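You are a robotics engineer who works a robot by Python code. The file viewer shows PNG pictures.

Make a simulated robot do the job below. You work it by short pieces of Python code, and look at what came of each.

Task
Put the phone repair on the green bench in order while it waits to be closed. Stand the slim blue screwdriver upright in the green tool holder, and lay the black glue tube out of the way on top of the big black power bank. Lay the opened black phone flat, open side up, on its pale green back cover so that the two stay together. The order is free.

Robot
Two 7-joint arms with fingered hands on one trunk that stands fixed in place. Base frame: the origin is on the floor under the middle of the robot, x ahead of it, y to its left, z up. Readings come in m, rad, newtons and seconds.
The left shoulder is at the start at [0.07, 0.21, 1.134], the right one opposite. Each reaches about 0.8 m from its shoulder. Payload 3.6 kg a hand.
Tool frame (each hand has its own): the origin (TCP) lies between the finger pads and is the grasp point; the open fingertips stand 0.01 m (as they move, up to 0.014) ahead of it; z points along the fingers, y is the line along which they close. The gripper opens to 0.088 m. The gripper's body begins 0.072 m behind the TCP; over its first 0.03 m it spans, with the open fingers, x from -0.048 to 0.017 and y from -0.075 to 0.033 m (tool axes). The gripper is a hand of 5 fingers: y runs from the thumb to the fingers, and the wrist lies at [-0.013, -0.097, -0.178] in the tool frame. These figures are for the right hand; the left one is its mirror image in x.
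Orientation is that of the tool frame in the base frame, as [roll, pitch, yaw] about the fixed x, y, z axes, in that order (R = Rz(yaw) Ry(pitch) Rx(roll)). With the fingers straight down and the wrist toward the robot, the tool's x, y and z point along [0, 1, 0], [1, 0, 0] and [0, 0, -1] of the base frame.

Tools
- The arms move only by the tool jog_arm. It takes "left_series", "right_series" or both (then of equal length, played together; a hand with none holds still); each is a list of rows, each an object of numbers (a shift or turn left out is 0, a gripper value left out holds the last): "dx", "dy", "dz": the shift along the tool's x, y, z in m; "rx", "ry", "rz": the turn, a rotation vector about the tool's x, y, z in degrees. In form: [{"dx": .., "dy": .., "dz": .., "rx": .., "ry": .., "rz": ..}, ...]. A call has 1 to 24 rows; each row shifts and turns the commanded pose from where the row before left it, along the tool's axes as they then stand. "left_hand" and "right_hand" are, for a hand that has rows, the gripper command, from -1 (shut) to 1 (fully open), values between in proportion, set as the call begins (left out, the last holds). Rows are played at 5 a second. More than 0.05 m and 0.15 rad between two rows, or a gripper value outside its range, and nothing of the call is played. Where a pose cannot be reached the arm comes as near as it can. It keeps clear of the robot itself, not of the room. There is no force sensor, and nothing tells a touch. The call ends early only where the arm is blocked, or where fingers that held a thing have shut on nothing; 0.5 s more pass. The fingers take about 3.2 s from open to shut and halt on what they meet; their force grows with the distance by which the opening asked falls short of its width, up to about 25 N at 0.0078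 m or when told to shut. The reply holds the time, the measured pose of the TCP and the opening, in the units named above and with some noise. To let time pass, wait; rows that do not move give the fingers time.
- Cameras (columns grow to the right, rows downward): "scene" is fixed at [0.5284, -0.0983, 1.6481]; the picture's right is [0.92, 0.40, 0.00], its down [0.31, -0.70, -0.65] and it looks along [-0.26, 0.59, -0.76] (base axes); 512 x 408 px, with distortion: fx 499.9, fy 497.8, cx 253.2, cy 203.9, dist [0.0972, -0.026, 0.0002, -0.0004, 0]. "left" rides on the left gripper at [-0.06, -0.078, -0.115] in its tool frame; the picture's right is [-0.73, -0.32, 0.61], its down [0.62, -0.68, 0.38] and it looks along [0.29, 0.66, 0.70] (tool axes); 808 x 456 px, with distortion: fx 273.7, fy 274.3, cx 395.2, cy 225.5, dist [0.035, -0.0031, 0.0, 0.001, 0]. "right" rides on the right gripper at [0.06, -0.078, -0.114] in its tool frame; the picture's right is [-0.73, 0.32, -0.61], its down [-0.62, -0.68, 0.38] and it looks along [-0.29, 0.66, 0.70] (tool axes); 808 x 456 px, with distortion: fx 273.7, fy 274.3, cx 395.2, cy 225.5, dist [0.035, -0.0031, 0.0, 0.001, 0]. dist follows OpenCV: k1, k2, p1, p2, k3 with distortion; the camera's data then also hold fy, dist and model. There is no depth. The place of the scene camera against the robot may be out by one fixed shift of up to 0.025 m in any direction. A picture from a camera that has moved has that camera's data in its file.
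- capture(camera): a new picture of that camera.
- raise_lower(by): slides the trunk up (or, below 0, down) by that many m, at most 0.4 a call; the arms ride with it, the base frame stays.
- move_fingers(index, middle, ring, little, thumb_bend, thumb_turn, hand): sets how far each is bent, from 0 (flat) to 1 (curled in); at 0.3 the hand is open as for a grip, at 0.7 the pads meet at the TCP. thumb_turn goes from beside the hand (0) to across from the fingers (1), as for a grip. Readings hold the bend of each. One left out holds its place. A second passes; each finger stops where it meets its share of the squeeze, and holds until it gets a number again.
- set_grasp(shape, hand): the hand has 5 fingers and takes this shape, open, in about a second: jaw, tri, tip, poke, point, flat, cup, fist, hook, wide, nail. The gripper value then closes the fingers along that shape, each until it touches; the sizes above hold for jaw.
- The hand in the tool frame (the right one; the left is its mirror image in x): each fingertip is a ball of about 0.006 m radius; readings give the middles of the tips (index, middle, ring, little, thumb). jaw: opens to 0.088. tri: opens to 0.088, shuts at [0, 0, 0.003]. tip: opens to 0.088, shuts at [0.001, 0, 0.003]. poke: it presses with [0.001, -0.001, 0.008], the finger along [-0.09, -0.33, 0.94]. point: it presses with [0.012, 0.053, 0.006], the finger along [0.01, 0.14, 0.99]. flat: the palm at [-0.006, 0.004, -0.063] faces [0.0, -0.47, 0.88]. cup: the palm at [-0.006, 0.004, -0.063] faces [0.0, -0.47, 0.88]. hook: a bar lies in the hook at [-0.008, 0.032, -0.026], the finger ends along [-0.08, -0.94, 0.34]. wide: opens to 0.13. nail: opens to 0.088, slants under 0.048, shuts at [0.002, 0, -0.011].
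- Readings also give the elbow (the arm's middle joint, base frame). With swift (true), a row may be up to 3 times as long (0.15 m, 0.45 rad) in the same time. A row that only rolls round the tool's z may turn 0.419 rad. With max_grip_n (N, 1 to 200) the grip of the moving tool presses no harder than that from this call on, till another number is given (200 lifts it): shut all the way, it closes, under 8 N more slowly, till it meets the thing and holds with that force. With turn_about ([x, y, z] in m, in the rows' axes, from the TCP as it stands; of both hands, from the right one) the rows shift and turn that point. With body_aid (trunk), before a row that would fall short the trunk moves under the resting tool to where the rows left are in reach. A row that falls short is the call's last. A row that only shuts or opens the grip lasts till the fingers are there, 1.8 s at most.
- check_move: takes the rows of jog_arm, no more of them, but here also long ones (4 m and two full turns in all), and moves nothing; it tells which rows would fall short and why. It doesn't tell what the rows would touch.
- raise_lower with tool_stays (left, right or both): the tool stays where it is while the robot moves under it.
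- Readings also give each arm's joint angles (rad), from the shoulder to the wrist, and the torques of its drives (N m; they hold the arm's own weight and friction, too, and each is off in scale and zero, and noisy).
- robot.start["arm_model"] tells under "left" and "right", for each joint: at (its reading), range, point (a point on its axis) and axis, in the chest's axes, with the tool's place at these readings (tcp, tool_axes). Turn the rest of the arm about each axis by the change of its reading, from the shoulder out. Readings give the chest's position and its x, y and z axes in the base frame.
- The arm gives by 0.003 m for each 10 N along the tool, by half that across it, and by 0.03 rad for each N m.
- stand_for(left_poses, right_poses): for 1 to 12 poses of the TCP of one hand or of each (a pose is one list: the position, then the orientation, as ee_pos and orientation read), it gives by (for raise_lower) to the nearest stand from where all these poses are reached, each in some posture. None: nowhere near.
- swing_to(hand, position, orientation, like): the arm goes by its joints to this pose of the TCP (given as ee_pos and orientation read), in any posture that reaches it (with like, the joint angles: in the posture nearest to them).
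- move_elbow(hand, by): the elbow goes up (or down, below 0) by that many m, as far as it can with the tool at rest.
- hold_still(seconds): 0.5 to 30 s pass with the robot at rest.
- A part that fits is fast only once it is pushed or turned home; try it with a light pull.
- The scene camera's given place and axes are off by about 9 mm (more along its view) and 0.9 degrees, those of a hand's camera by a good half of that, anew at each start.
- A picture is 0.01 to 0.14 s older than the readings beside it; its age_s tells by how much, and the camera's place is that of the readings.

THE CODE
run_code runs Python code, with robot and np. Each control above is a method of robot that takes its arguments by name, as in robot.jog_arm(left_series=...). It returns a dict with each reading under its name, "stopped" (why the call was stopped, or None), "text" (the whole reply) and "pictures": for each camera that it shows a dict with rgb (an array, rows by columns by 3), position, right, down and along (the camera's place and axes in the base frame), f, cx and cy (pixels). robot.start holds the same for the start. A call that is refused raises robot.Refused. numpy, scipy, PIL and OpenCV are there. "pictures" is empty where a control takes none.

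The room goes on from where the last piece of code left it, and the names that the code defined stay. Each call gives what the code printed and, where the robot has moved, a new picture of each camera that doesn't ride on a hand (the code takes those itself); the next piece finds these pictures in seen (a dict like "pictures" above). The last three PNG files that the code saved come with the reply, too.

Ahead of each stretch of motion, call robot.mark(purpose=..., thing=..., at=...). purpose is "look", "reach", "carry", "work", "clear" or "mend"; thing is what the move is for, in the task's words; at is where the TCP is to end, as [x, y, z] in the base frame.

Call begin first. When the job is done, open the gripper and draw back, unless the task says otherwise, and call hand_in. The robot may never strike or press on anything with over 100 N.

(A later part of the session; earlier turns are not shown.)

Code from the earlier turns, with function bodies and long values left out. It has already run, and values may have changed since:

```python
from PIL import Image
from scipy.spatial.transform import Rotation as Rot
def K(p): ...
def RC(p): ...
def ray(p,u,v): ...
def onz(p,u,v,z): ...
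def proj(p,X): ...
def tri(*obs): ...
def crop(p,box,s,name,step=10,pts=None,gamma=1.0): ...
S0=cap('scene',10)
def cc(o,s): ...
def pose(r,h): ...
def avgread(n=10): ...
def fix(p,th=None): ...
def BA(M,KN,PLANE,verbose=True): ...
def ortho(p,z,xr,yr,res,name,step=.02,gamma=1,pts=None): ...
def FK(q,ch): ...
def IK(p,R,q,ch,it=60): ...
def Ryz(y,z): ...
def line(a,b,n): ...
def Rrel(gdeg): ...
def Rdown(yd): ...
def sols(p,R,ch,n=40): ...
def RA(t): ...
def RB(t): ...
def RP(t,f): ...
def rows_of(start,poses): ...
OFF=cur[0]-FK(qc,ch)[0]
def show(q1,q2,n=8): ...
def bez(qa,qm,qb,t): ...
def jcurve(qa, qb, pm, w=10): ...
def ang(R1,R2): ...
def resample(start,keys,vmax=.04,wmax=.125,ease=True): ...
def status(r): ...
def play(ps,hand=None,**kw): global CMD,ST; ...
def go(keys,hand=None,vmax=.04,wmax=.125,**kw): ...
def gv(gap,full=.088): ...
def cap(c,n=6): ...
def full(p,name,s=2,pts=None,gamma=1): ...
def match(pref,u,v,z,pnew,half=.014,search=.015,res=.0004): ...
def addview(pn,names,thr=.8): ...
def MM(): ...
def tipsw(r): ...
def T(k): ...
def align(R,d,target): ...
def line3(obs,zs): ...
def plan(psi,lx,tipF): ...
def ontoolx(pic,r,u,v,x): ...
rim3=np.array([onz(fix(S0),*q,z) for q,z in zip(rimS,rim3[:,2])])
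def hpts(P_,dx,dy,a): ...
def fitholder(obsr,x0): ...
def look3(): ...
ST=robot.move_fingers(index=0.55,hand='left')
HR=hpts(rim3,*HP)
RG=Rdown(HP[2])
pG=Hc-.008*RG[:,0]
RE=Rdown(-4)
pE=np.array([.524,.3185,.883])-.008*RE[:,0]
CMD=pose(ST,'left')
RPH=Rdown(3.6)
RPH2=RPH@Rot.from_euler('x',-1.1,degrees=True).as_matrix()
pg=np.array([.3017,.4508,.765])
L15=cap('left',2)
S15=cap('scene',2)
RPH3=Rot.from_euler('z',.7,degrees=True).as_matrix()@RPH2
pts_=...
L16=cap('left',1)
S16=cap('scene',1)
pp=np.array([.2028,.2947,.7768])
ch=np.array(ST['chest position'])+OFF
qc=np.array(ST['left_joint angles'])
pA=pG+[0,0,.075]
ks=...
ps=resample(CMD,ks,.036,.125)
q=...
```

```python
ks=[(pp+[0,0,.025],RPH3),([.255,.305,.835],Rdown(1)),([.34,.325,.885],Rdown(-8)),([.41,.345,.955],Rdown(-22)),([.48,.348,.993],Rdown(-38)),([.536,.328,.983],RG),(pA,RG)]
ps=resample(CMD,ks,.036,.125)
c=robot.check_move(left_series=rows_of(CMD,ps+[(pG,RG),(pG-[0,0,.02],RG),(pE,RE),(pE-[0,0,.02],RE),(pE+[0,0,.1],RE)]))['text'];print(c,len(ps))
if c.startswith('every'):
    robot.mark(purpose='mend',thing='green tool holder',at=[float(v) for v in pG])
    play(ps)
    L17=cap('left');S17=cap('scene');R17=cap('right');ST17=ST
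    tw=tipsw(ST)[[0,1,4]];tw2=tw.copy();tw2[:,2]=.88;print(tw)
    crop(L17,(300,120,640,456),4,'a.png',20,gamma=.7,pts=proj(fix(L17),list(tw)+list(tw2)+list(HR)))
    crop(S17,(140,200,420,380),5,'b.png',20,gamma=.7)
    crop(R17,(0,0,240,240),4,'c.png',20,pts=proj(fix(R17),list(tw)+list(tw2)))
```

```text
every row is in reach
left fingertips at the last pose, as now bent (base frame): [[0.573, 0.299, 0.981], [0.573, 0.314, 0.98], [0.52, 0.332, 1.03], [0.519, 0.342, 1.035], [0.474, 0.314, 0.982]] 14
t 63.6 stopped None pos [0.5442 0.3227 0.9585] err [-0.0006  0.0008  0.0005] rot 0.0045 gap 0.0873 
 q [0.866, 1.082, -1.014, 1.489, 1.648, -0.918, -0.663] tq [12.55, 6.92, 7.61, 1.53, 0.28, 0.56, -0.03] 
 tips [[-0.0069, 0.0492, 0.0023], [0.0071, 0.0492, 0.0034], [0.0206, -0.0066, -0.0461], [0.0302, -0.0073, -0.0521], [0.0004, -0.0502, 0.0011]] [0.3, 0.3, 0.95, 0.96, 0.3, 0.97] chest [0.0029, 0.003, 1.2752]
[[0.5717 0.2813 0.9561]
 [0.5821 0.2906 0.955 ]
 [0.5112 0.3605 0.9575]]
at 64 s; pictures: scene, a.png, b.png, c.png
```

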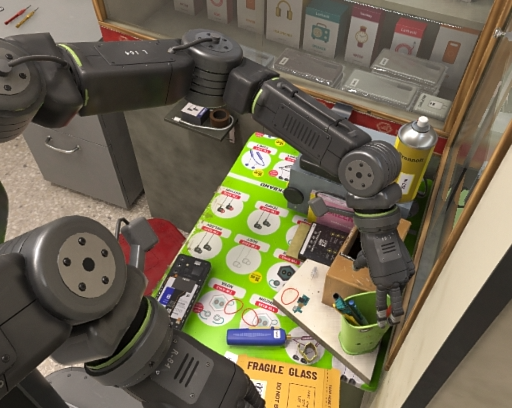

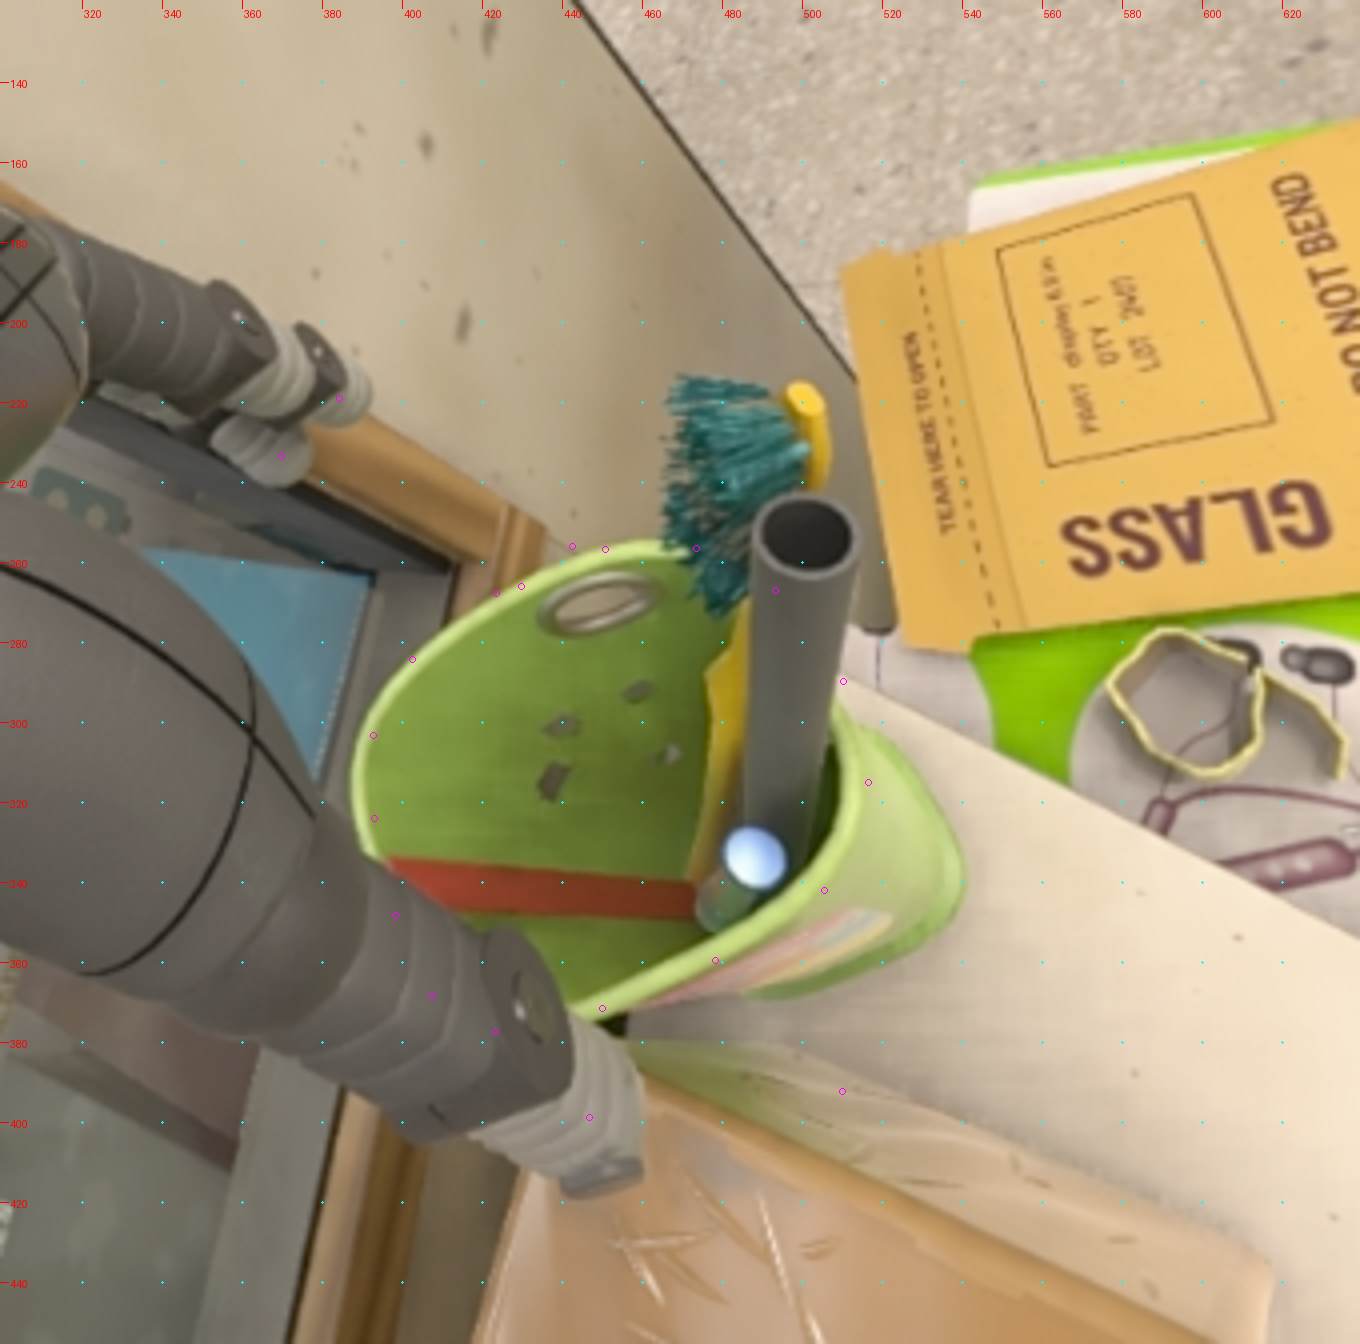

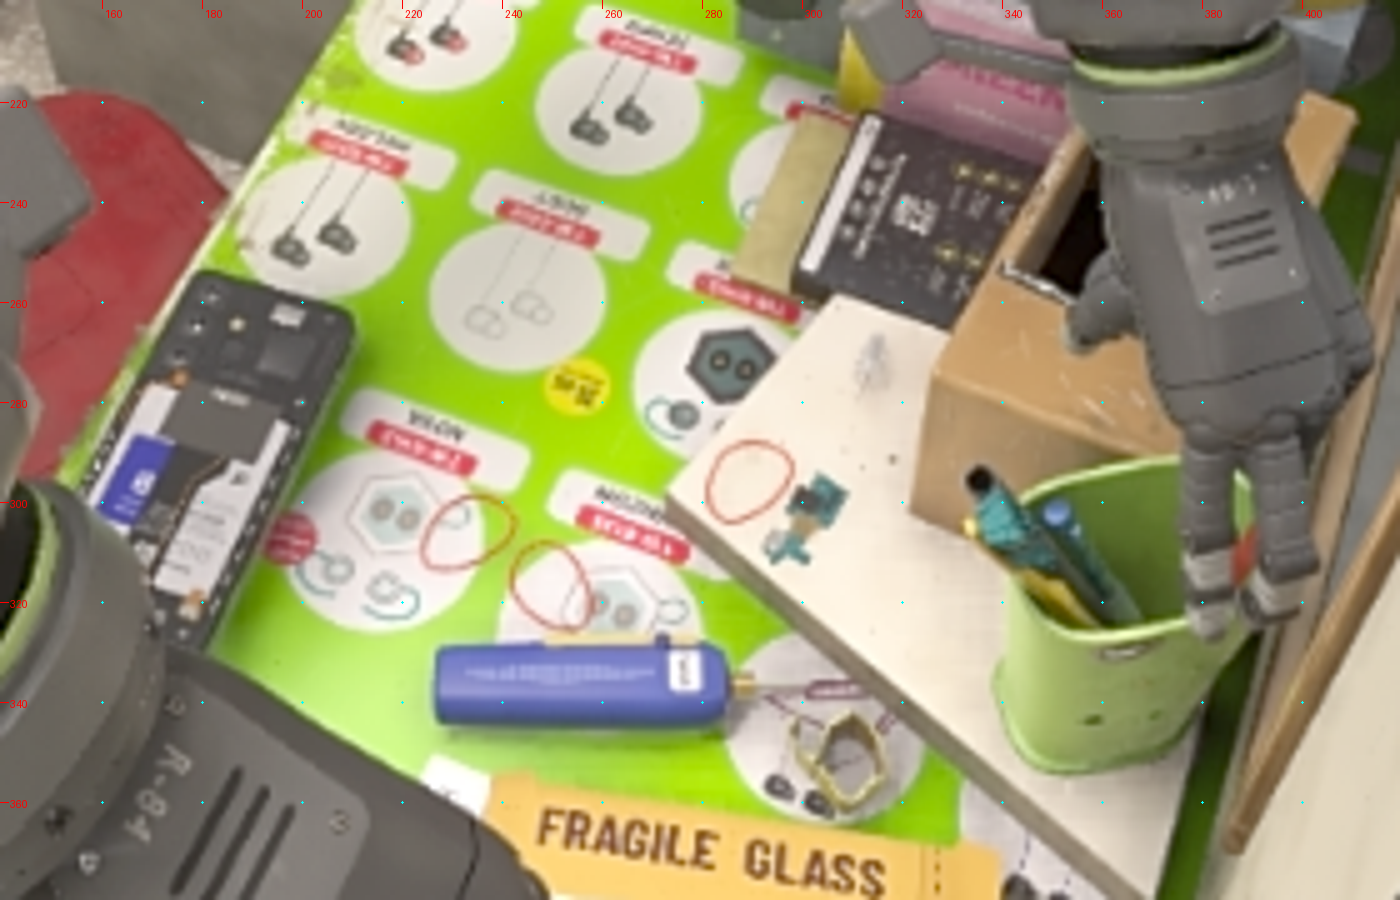

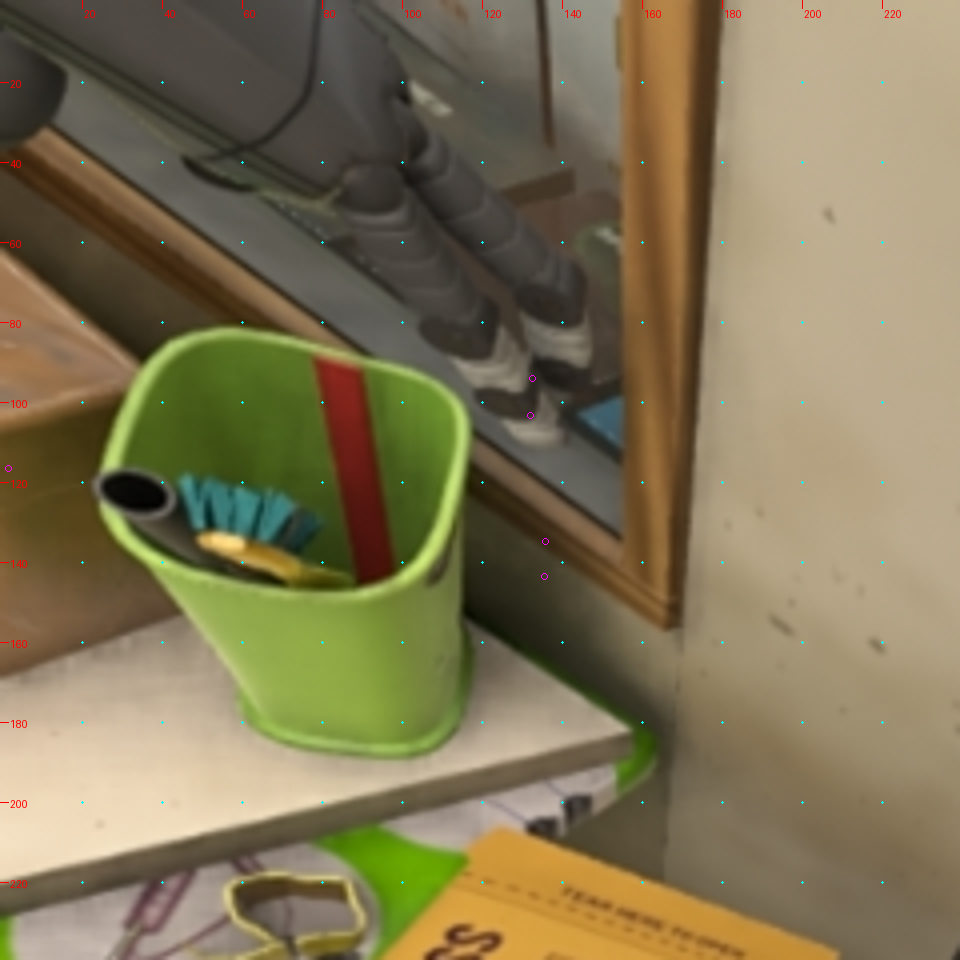

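```python
pg=pG+[.001,0,0]
play([(pg+[0,0,.06],RG),(pg+[0,0,.036],RG),(pg+[0,0,.016],RG),(pg+[0,0,.005],RG),(pg,RG)],hand=gv(.078))
if np.linalg.norm(np.array(ST['left_ee_pos'])-pg)<.003:
    play([(pg,RG)]*4,hand=-1,max_grip_n=7)
L18=cap('left',2);S18=cap('scene',2);R18=cap('right',2);ST18=ST
tw=tipsw(ST)[[0,1,4]];print(tw)
crop(L18,(300,80,680,456),3,'a.png',20,gamma=.7,pts=proj(fix(L18),list(tw)+list(HR)))
crop(S18,(305,260,425,375),9,'b.png',gamma=.6,pts=proj(fix(S18),HR))
crop(R18,(0,60,180,215),7,'c.png',gamma=.6,pts=proj(fix(R18),HR))
```

```text
t 65.2 stopped None pos [0.5471 0.3226 0.8826] err [ 0.0013  0.0007 -0.0004] rot 0.0077 gap 0.0775 
 q [0.756, 0.977, -1.018, 1.325, 1.656, -0.812, -0.81] tq [12.72, 8.6, 7.2, 2.13, 0.26, 0.47, 0.0] 
 tips [[-0.007, 0.0457, 0.0036], [0.0072, 0.044, 0.003], [0.0206, -0.0066, -0.0461], [0.0302, -0.0073, -0.0521], [0.0002, -0.0461, 0.0023]] [0.34, 0.35, 0.95, 0.96, 0.35, 0.98] chest [0.0033, 0.0027, 1.2752]
t 67.4 stopped None pos [0.5471 0.3226 0.8825] err [ 0.0013  0.0007 -0.0005] rot 0.0077 gap 0.055 
 q [0.756, 0.977, -1.018, 1.325, 1.656, -0.812, -0.81] tq [13.23, 8.42, 7.75, 2.24, 0.39, 0.48, -0.01] 
 tips [[-0.0071, 0.0315, 0.0025], [0.0066, 0.0342, 0.0035], [0.0218, -0.0064, -0.0509], [0.0295, -0.0077, -0.0569], [0.0001, -0.0354, 0.0014]] [0.46, 0.45, 0.99, 1.0, 0.45, 0.99] chest [0.0033, 0.0028, 1.2752]
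[[0.5628 0.2944 0.8799]
 [0.5748 0.3015 0.8789]
 [0.5236 0.3491 0.8812]]
at 67 s; pictures: scene, a.png, b.png, c.png
```

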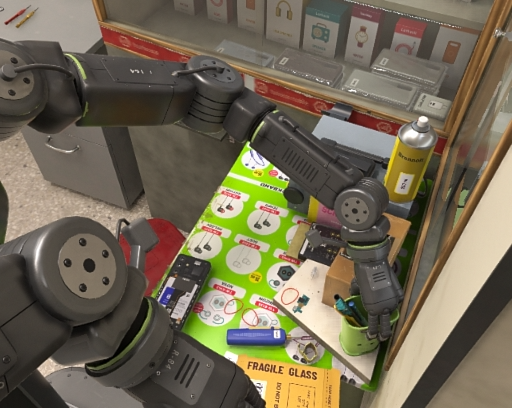

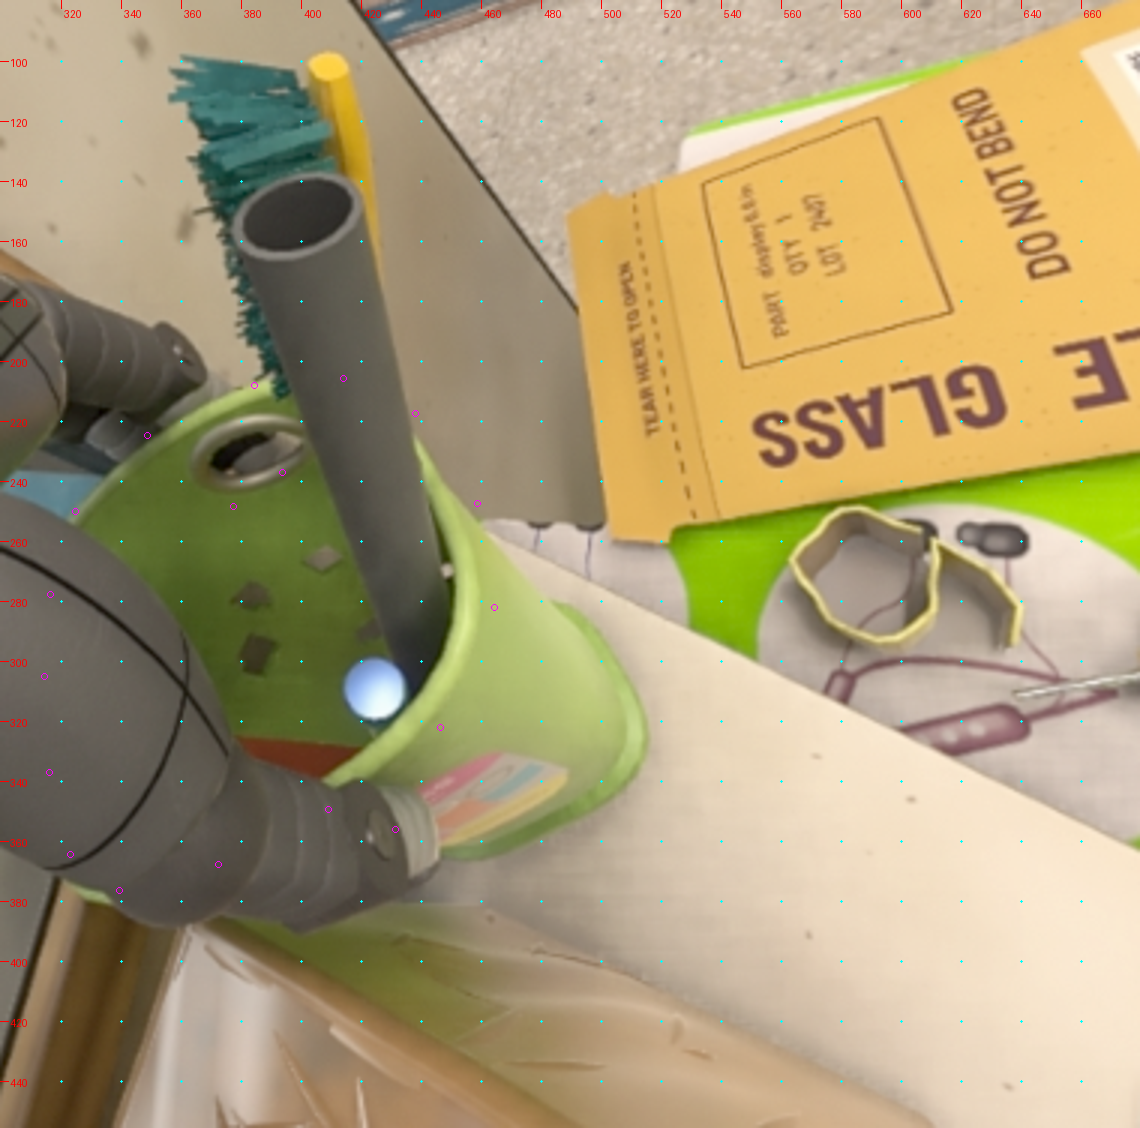

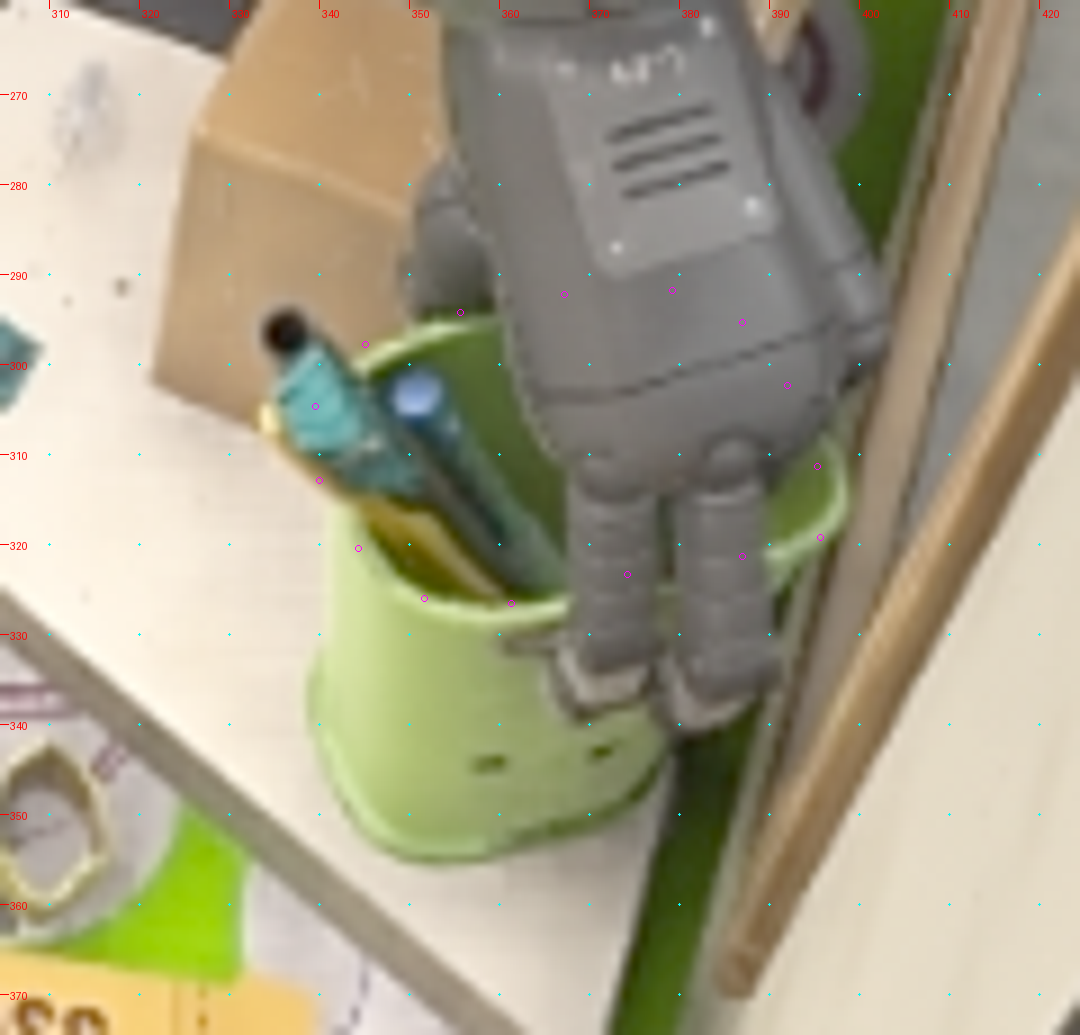

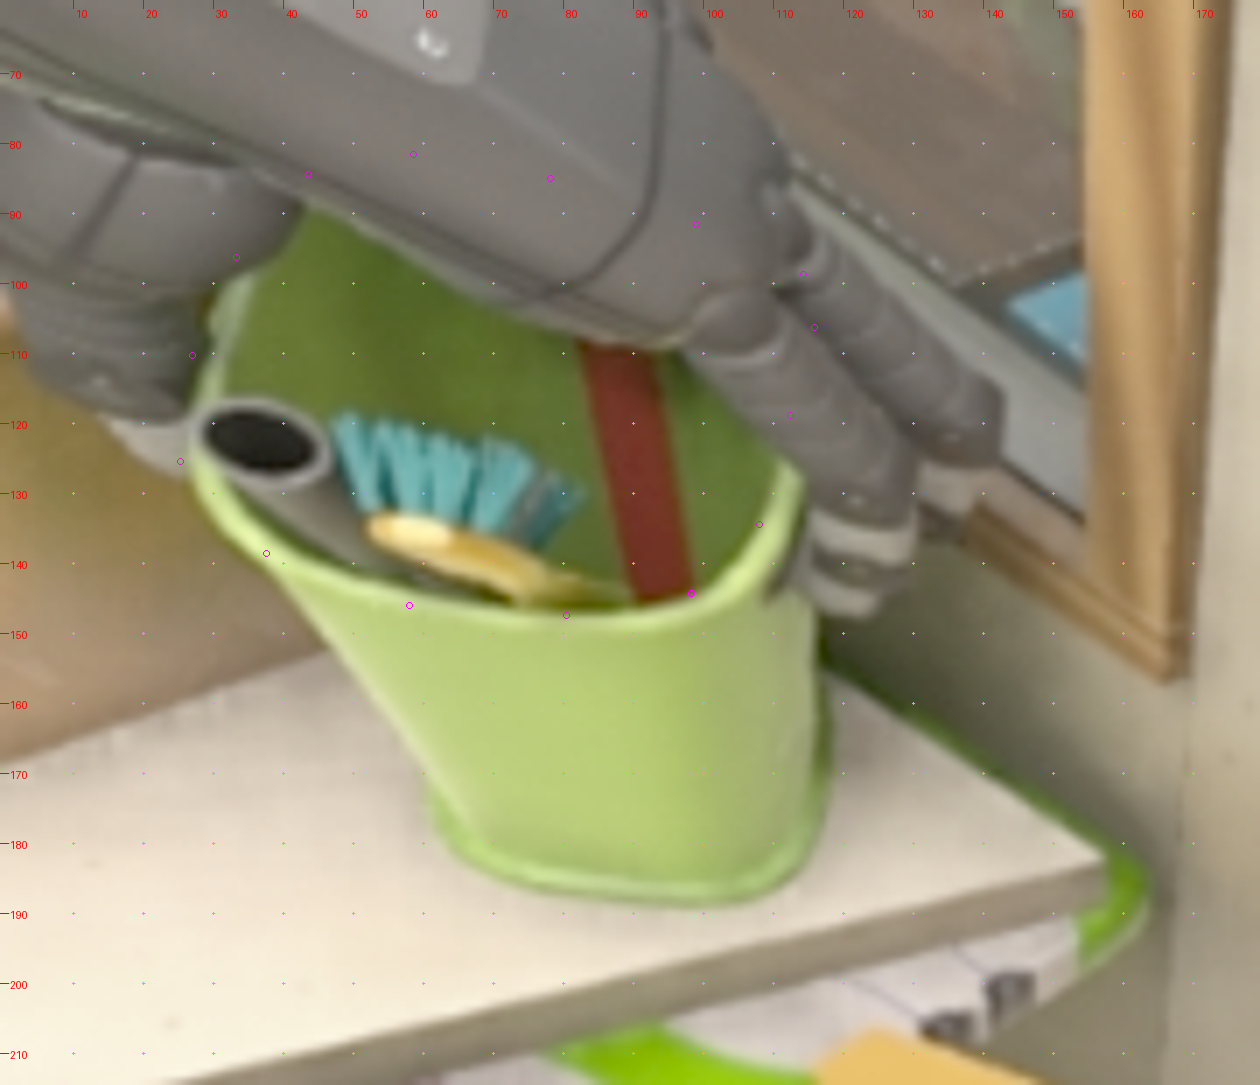

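```python
def hp(cx,cy,da,dz):
    Rz=Rot.from_euler('z',da,degrees=True).as_matrix();return (np.array([cx,cy,pg[2]+dz])-Rz@[.006,.004,0],Rz@RG)
ps=[hp(.5518,.326,0,.003),hp(.551,.322,2,.005),hp(.549,.3185,7,.005),hp(.545,.3175,13,.005),hp(.540,.317,20,.005),hp(.535,.317,27,.005),hp(.530,.317,34,.005),hp(.526,.3175,40,.005),hp(.524,.318,43,.004),hp(.524,.3185,43,.002),hp(.524,.3185,43,0)]
play(ps)
L19=cap('left',2);S19=cap('scene',2);R19=cap('right',2);ST19=ST
HR2=hpts(rim3,.006,-.002,-4)
crop(L19,(300,80,680,456),3,'a.png',20,gamma=.7,pts=proj(fix(L19),HR2))
crop(S19,(295,250,415,365),9,'b.png',gamma=.6,pts=proj(fix(S19),HR2))
crop(R19,(0,70,180,225),7,'c.png',gamma=.6,pts=proj(fix(R19),HR2))
```

```text
t 70.2 stopped None pos [0.5229 0.3114 0.8834] err [ 0.0006 -0.0001  0.0004] rot 0.0051 gap 0.0549 
 q [0.623, 1.075, -1.026, 1.737, 0.684, -0.794, 0.719] tq [11.82, 8.1, 7.87, 2.16, -0.19, 0.59, -0.11] 
 tips [[-0.0083, 0.0321, 0.0025], [0.0066, 0.0342, 0.0035], [0.0209, -0.0046, -0.0547], [0.0307, -0.0052, -0.0587], [0.0003, -0.0351, 0.0032]] [0.46, 0.45, 1.0, 1.0, 0.45, 0.99] chest [0.0044, 0.0018, 1.2725]
at 70 s; pictures: scene, a.png, b.png, c.png
```

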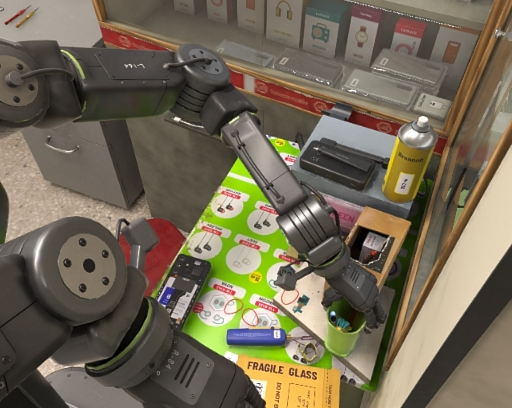

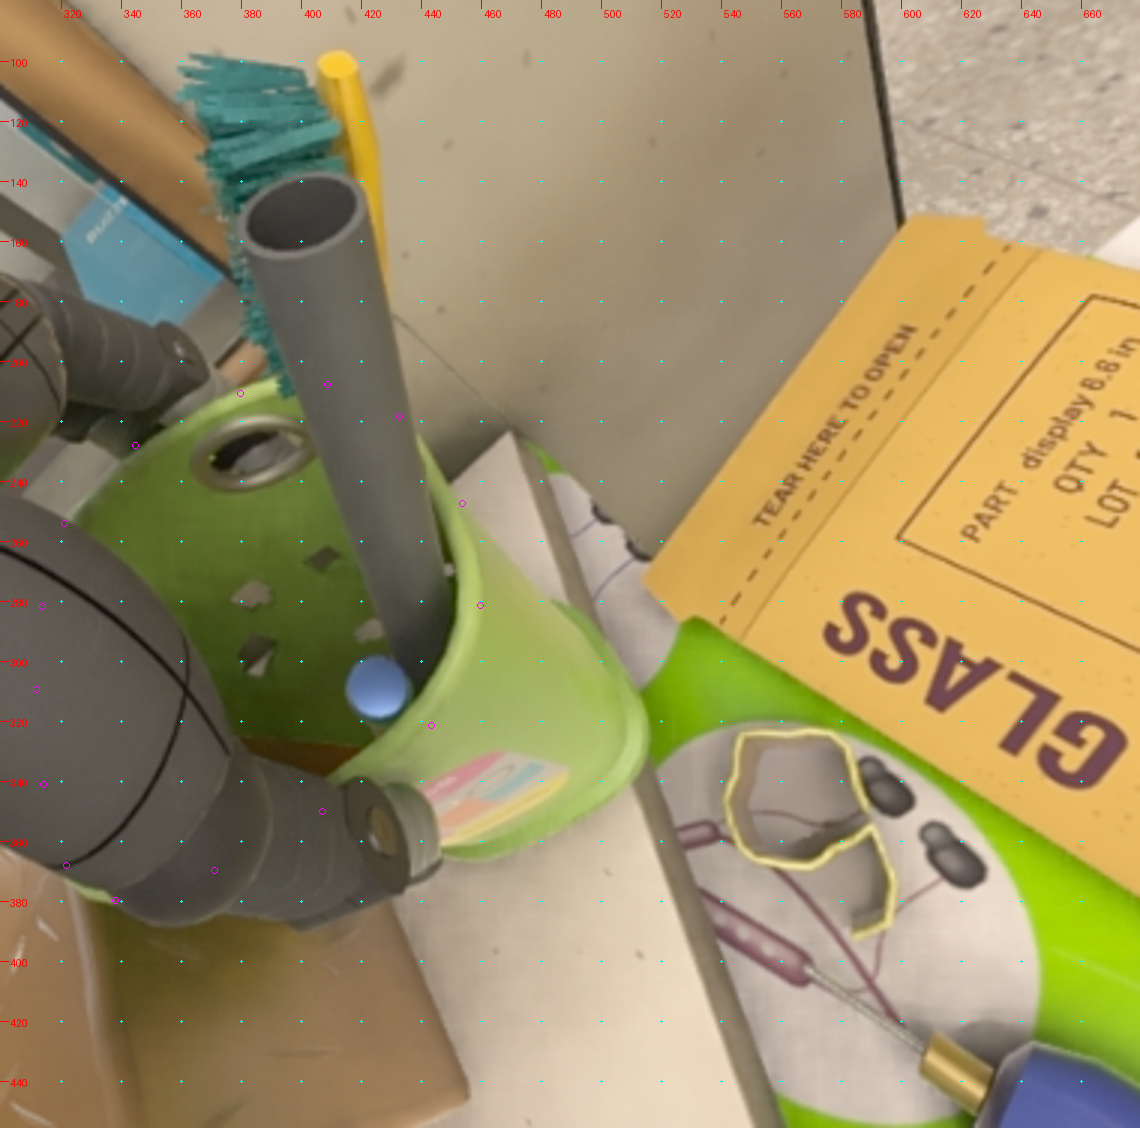

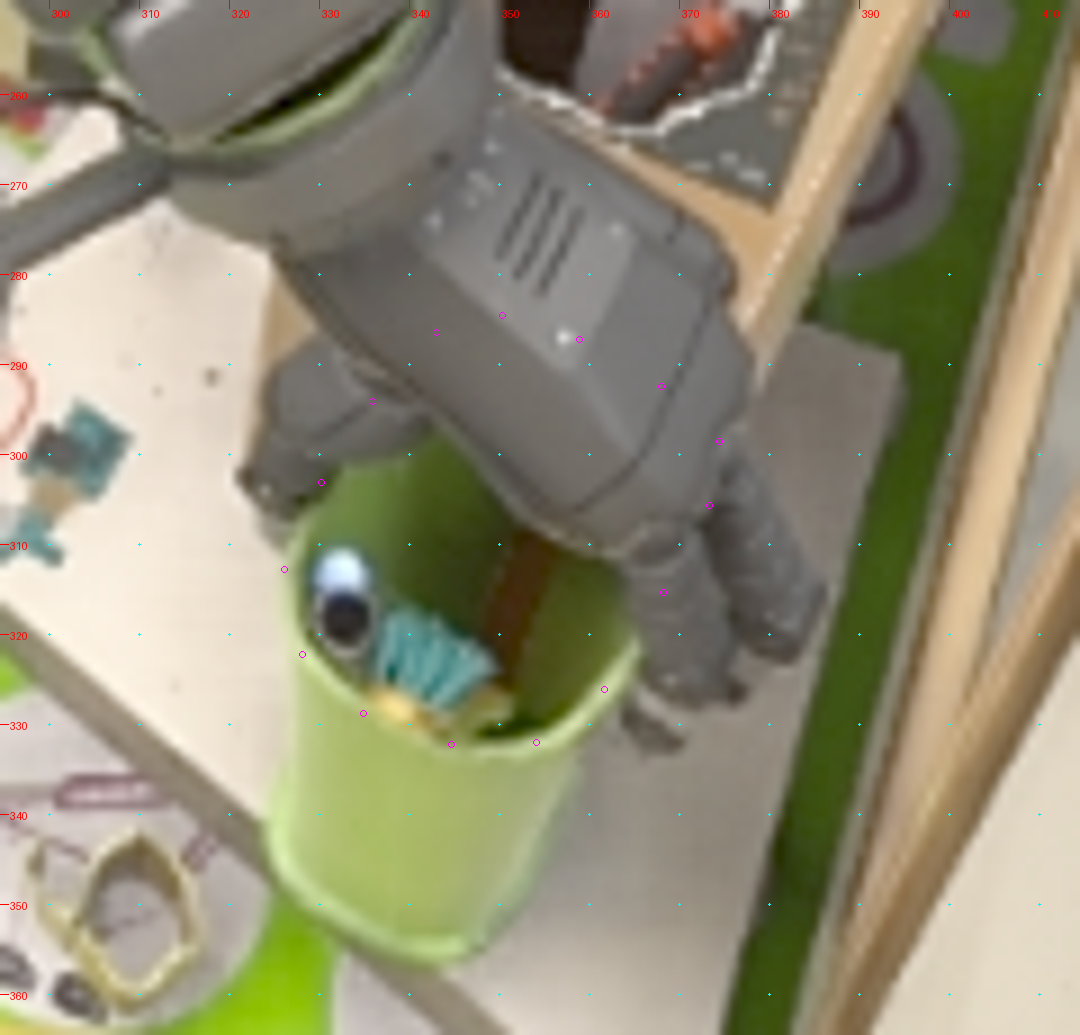

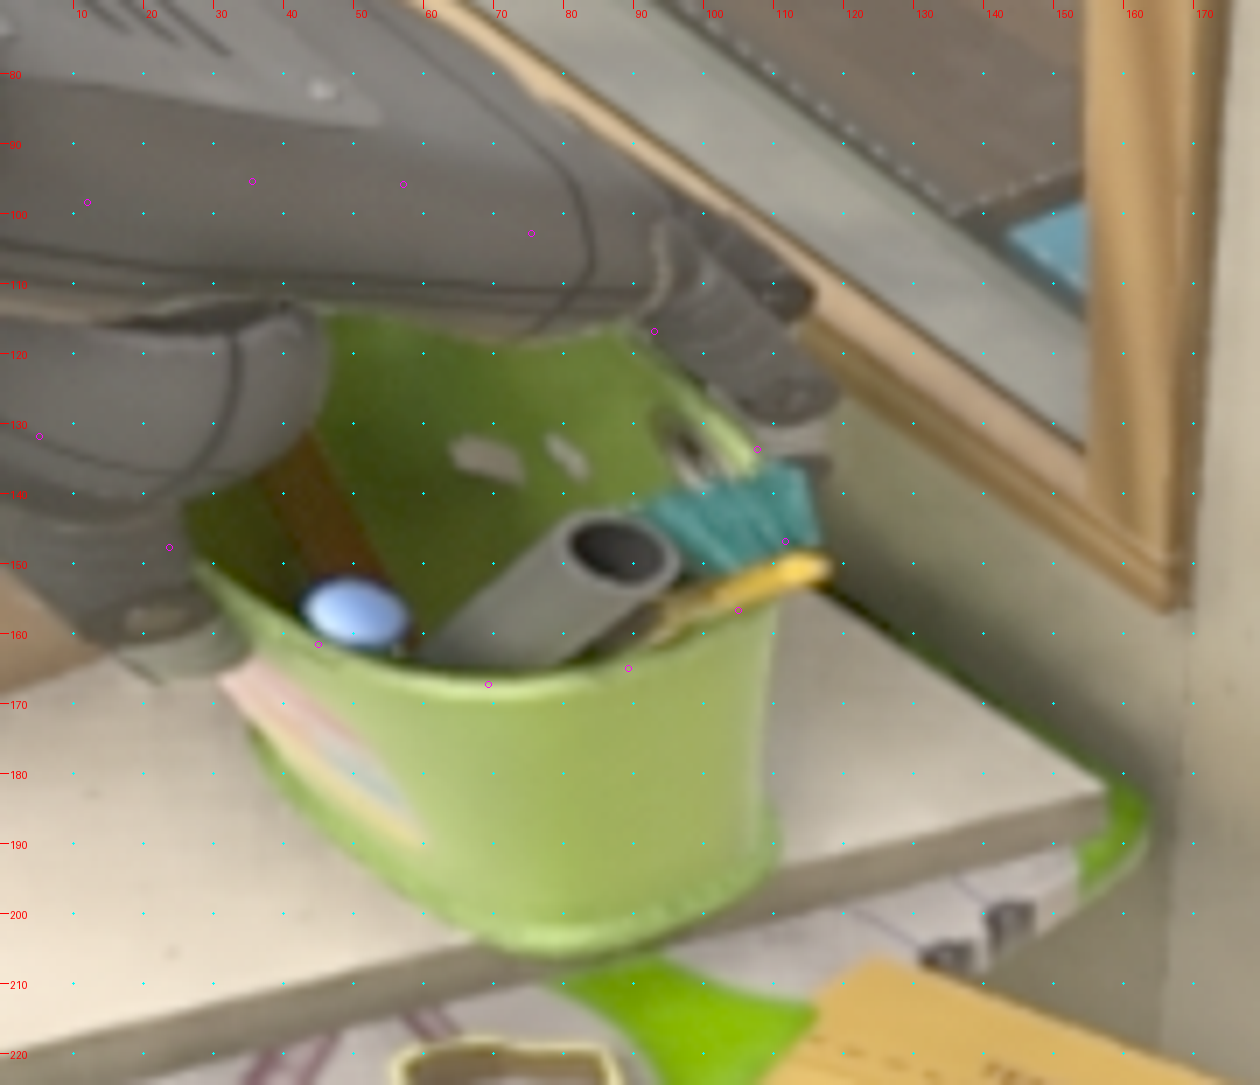

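```python
pe,Re=CMD;pe=pe-[0,0,.0015]
play([(pe,Re)])
robot.mark(purpose='clear',thing='green tool holder',at=[.40,.38,1.05])
play([(pe,Re)]*3,hand=gv(.082))
print(tipsw(ST))
if ST['left_finger_gap']>.076:
    play([(pe+[0,0,.01],Re),(pe+[0,.001,.033],Re),(pe+[0,.006,.06],Re),(pe+[-.006,.016,.085],Re),(pe+[-.012,.022,.097],Re)])
L20=cap('left');S20=cap('scene');R20=cap('right');ST20=ST
crop(L20,(400,200,660,440),5,'a.png',20,gamma=.6)
crop(S20,(305,260,395,365),11,'b.png',gamma=.6)
crop(R20,(0,70,180,225),7,'c.png',gamma=.6)
```

```text
t 70.5 stopped None pos [0.5225 0.3114 0.8832] err [ 0.0002 -0.0001  0.0017] rot 0.0046 gap 0.0549 
 q [0.621, 1.075, -1.026, 1.738, 0.682, -0.792, 0.721] tq [10.0, 8.97, 7.34, 2.15, -0.2, 0.46, 0.0] 
 tips [[-0.0083, 0.0321, 0.0025], [0.0066, 0.0342, 0.0035], [0.0209, -0.0046, -0.0547], [0.0307, -0.0052, -0.0587], [0.0003, -0.0351, 0.0032]] [0.46, 0.45, 1.0, 1.0, 0.45, 0.99] chest [0.0044, 0.0017, 1.2725]
t 72.7 stopped None pos [0.5235 0.311  0.8821] err [ 0.0012 -0.0005  0.0006] rot 0.0051 gap 0.0806 
 q [0.621, 1.072, -1.026, 1.733, 0.682, -0.791, 0.719] tq [11.07, 8.62, 7.55, 2.25, -0.24, 0.49, -0.04] 
 tips [[-0.0077, 0.0464, 0.003], [0.0078, 0.0462, 0.0031], [0.0216, -0.0065, -0.0472], [0.0297, -0.0064, -0.0522], [-0.0008, -0.0466, 0.0017]] [0.33, 0.33, 0.95, 0.97, 0.33, 0.97] chest [0.0043, 0.0017, 1.2725]
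[[0.5689 0.2988 0.8789]
 [0.5702 0.3143 0.8789]
 [0.5192 0.3329 0.9294]
 [0.5201 0.341  0.9344]
 [0.477  0.3148 0.8805]]
t 74.2 stopped None pos [0.5112 0.3344 0.9788] err [0.0009 0.0009 0.0003] rot 0.0046 gap 0.0806 
 q [0.716, 1.258, -0.941, 1.925, 0.901, -0.923, 0.649] tq [10.5, 9.35, 8.23, 1.5, -0.15, 0.42, -0.11] 
 tips [[-0.0077, 0.0464, 0.003], [0.0078, 0.0462, 0.0031], [0.0216, -0.0065, -0.0472], [0.0315, -0.0072, -0.0517], [-0.0008, -0.0466, 0.0017]] [0.33, 0.33, 0.95, 0.96, 0.33, 0.97] chest [0.0019, 0.0022, 1.2738]
at 74 s; pictures: scene, a.png, b.png, c.png
```

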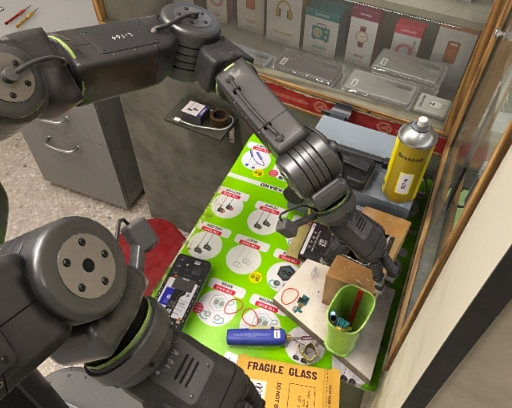

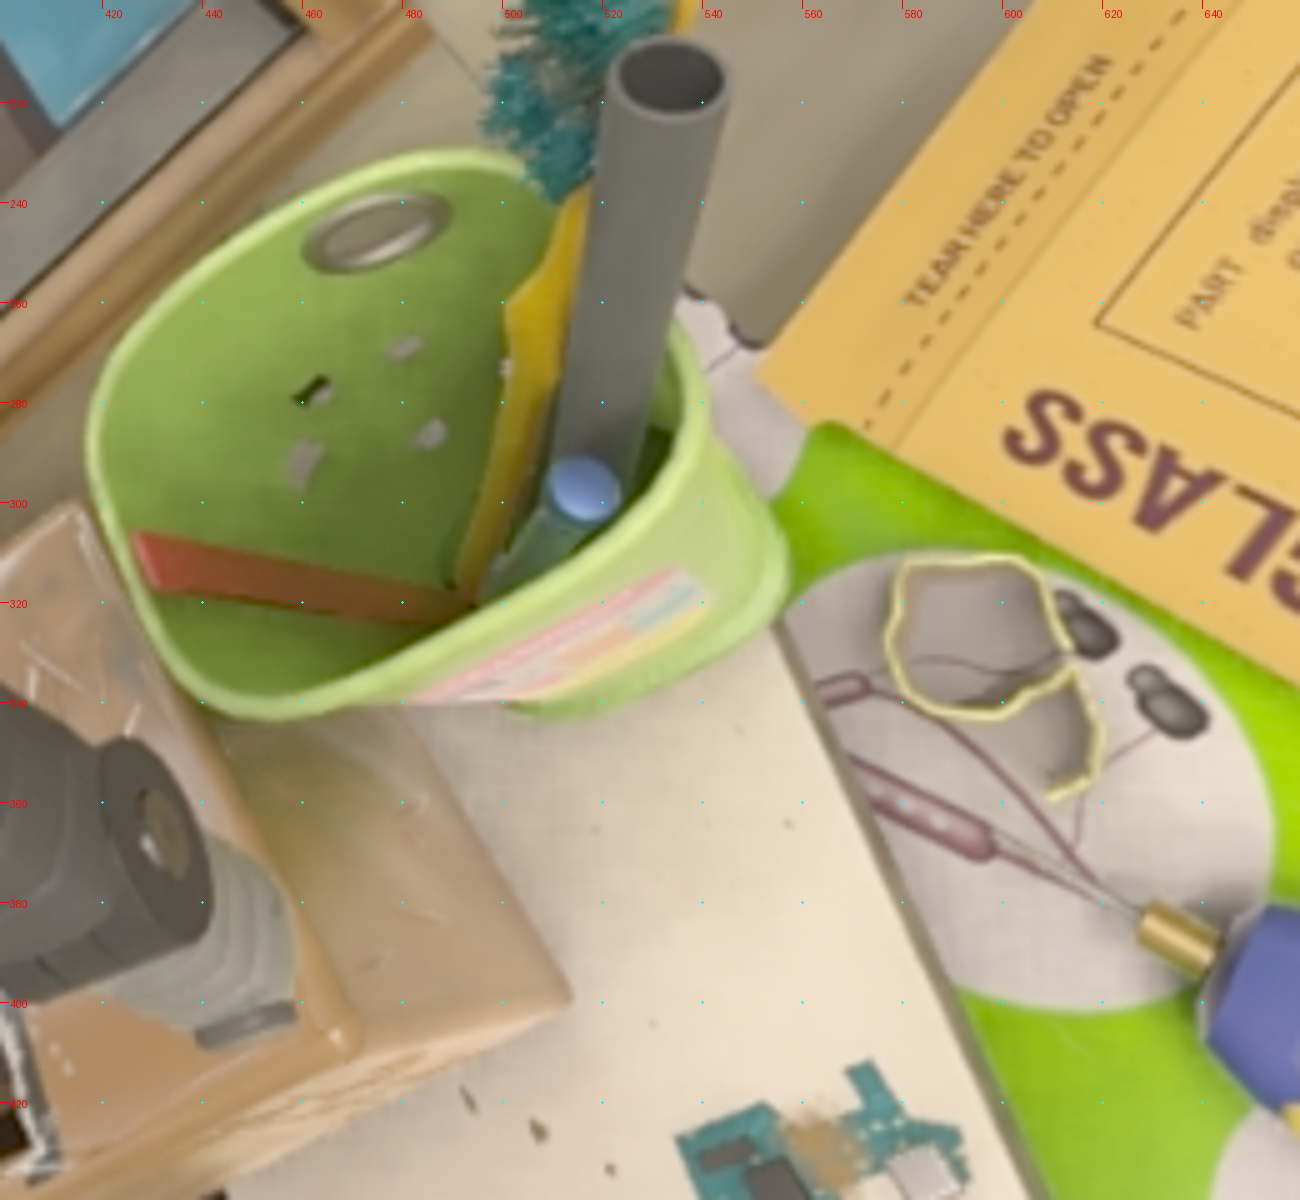

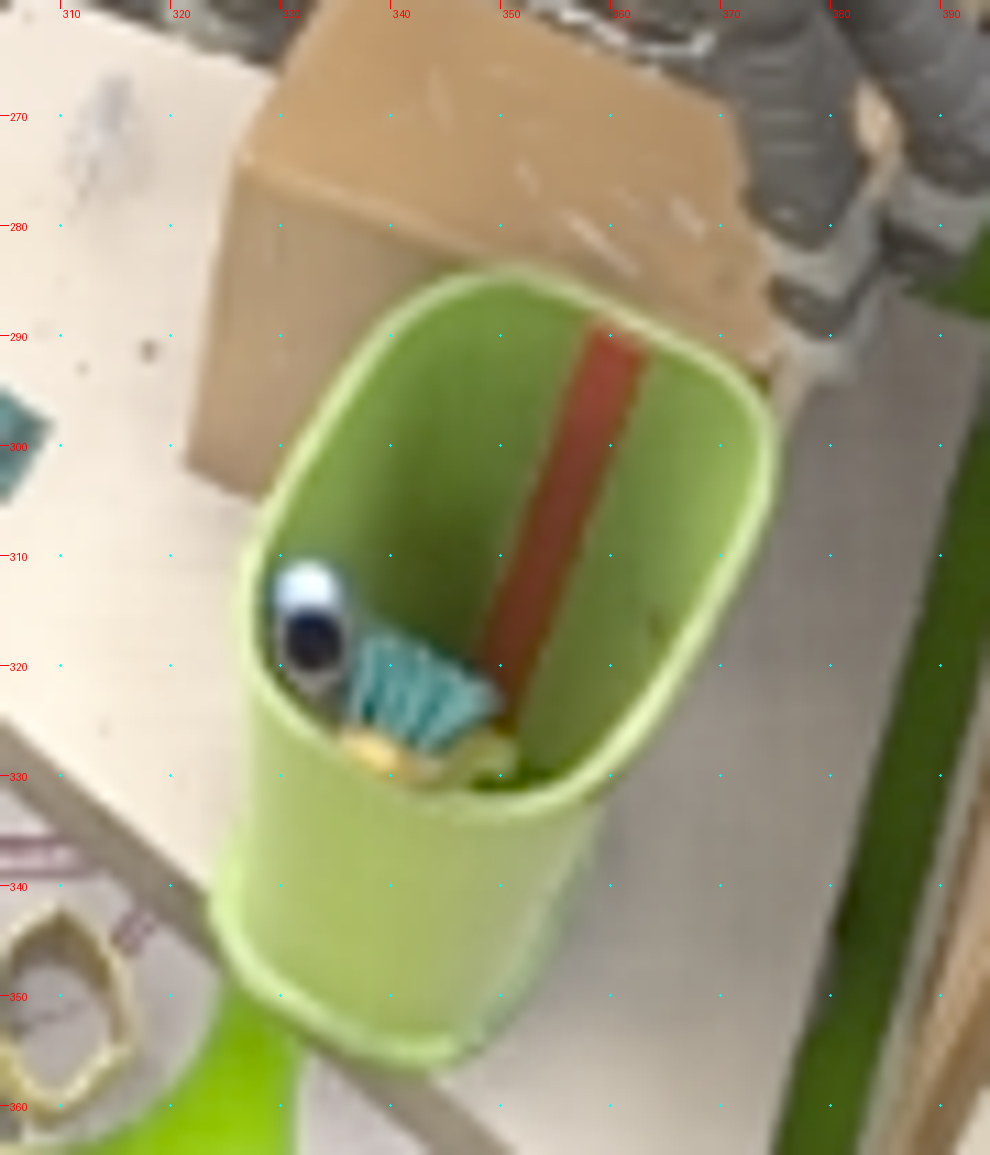

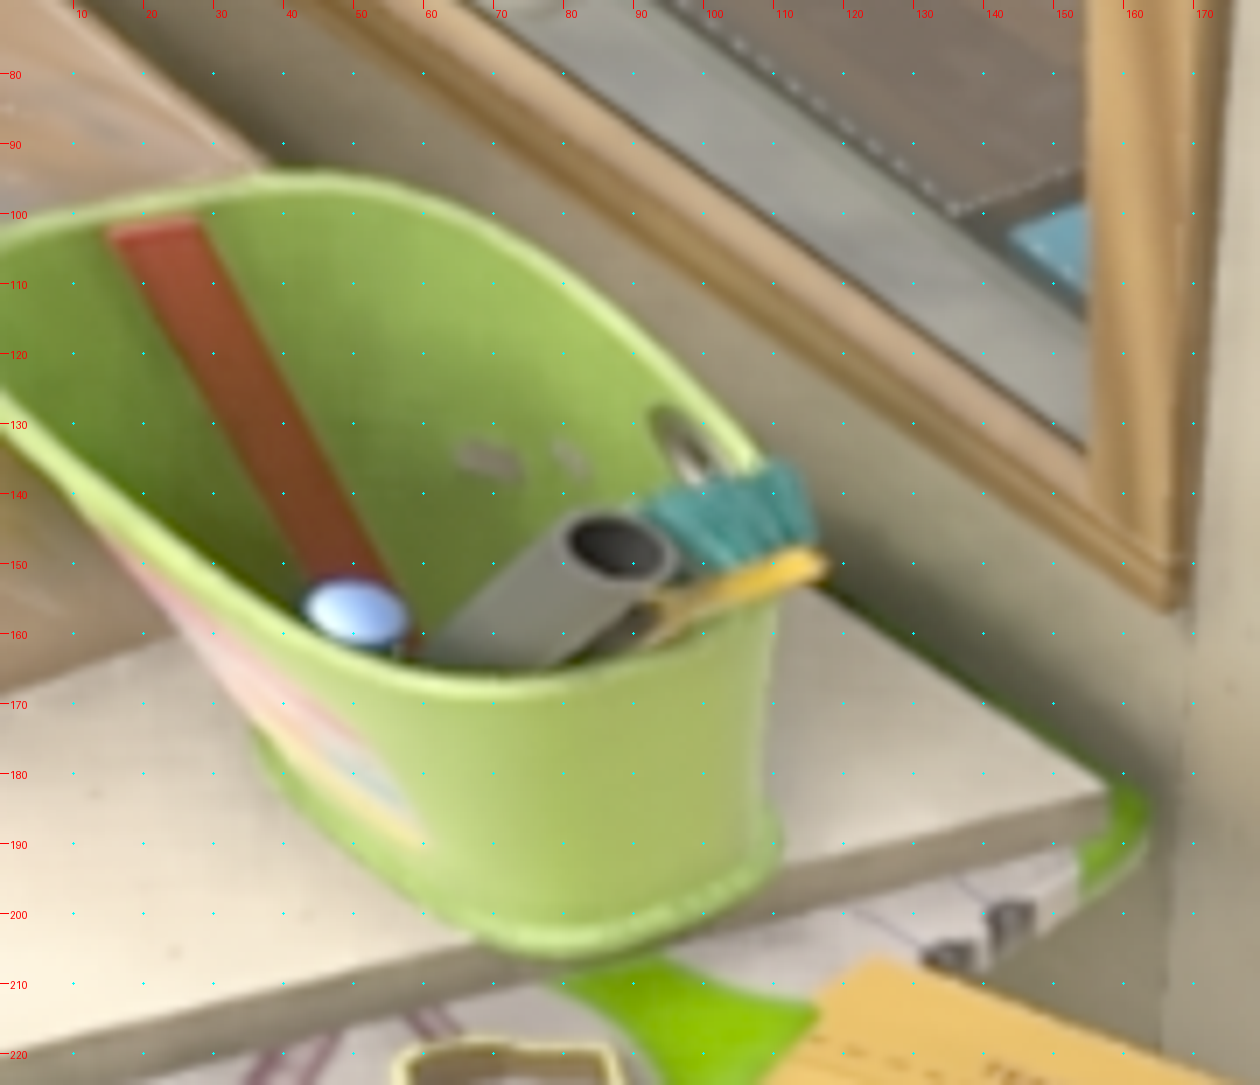

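```python
robot.mark(purpose='clear',thing='green tool holder',at=[.41,.38,1.08])
go([([.485,.35,1.02],Re),([.41,.38,1.08],Re)],hand=1)
SF=cap('scene',10);LF=cap('left')
box=(140,110,450,408)
a=Image.fromarray(S0['rgb']).crop(box).resize((775,745),Image.LANCZOS);b=Image.fromarray(SF['rgb']).crop(box).resize((775,745),Image.LANCZOS)
im=Image.new('RGB',(1550,745));im.paste(a,(0,0));im.paste(b,(775,0));im.save('a.png')
full(LF,'b.png')
print('cap',tri((fix(L20),*cc((400,200),5)(585,489)),(fix(R20),*cc((0,70),7)(355,612)))[0])
Image.fromarray(np.hstack([ortho(S0,.766,(.14,.27),(.2,.4),.0003,None),ortho(SF,.773,(.14,.27),(.2,.4),.0003,None)])).save('c.png')
```

```text
t 76.2 stopped None pos [0.4116 0.3794 1.08  ] err [ 0.0016 -0.0006  0.    ] rot 0.0046 gap 0.0817 
 q [0.731, 1.805, -0.885, 2.26, 1.258, -0.785, 0.599] tq [4.84, 10.01, 7.6, -0.23, -0.27, 0.43, -0.03] 
 tips [[-0.0084, 0.05, 0.0023], [0.0072, 0.0498, 0.0027], [0.0216, -0.0065, -0.0472], [0.0315, -0.0072, -0.0517], [-0.0007, -0.0491, 0.0006]] [0.3, 0.3, 0.95, 0.96, 0.34, 0.97] chest [0.0015, 0.0022, 1.2738]
cap [0.4996 0.301  0.8908]
at 84 s; pictures: scene, a.png, b.png, c.png
```

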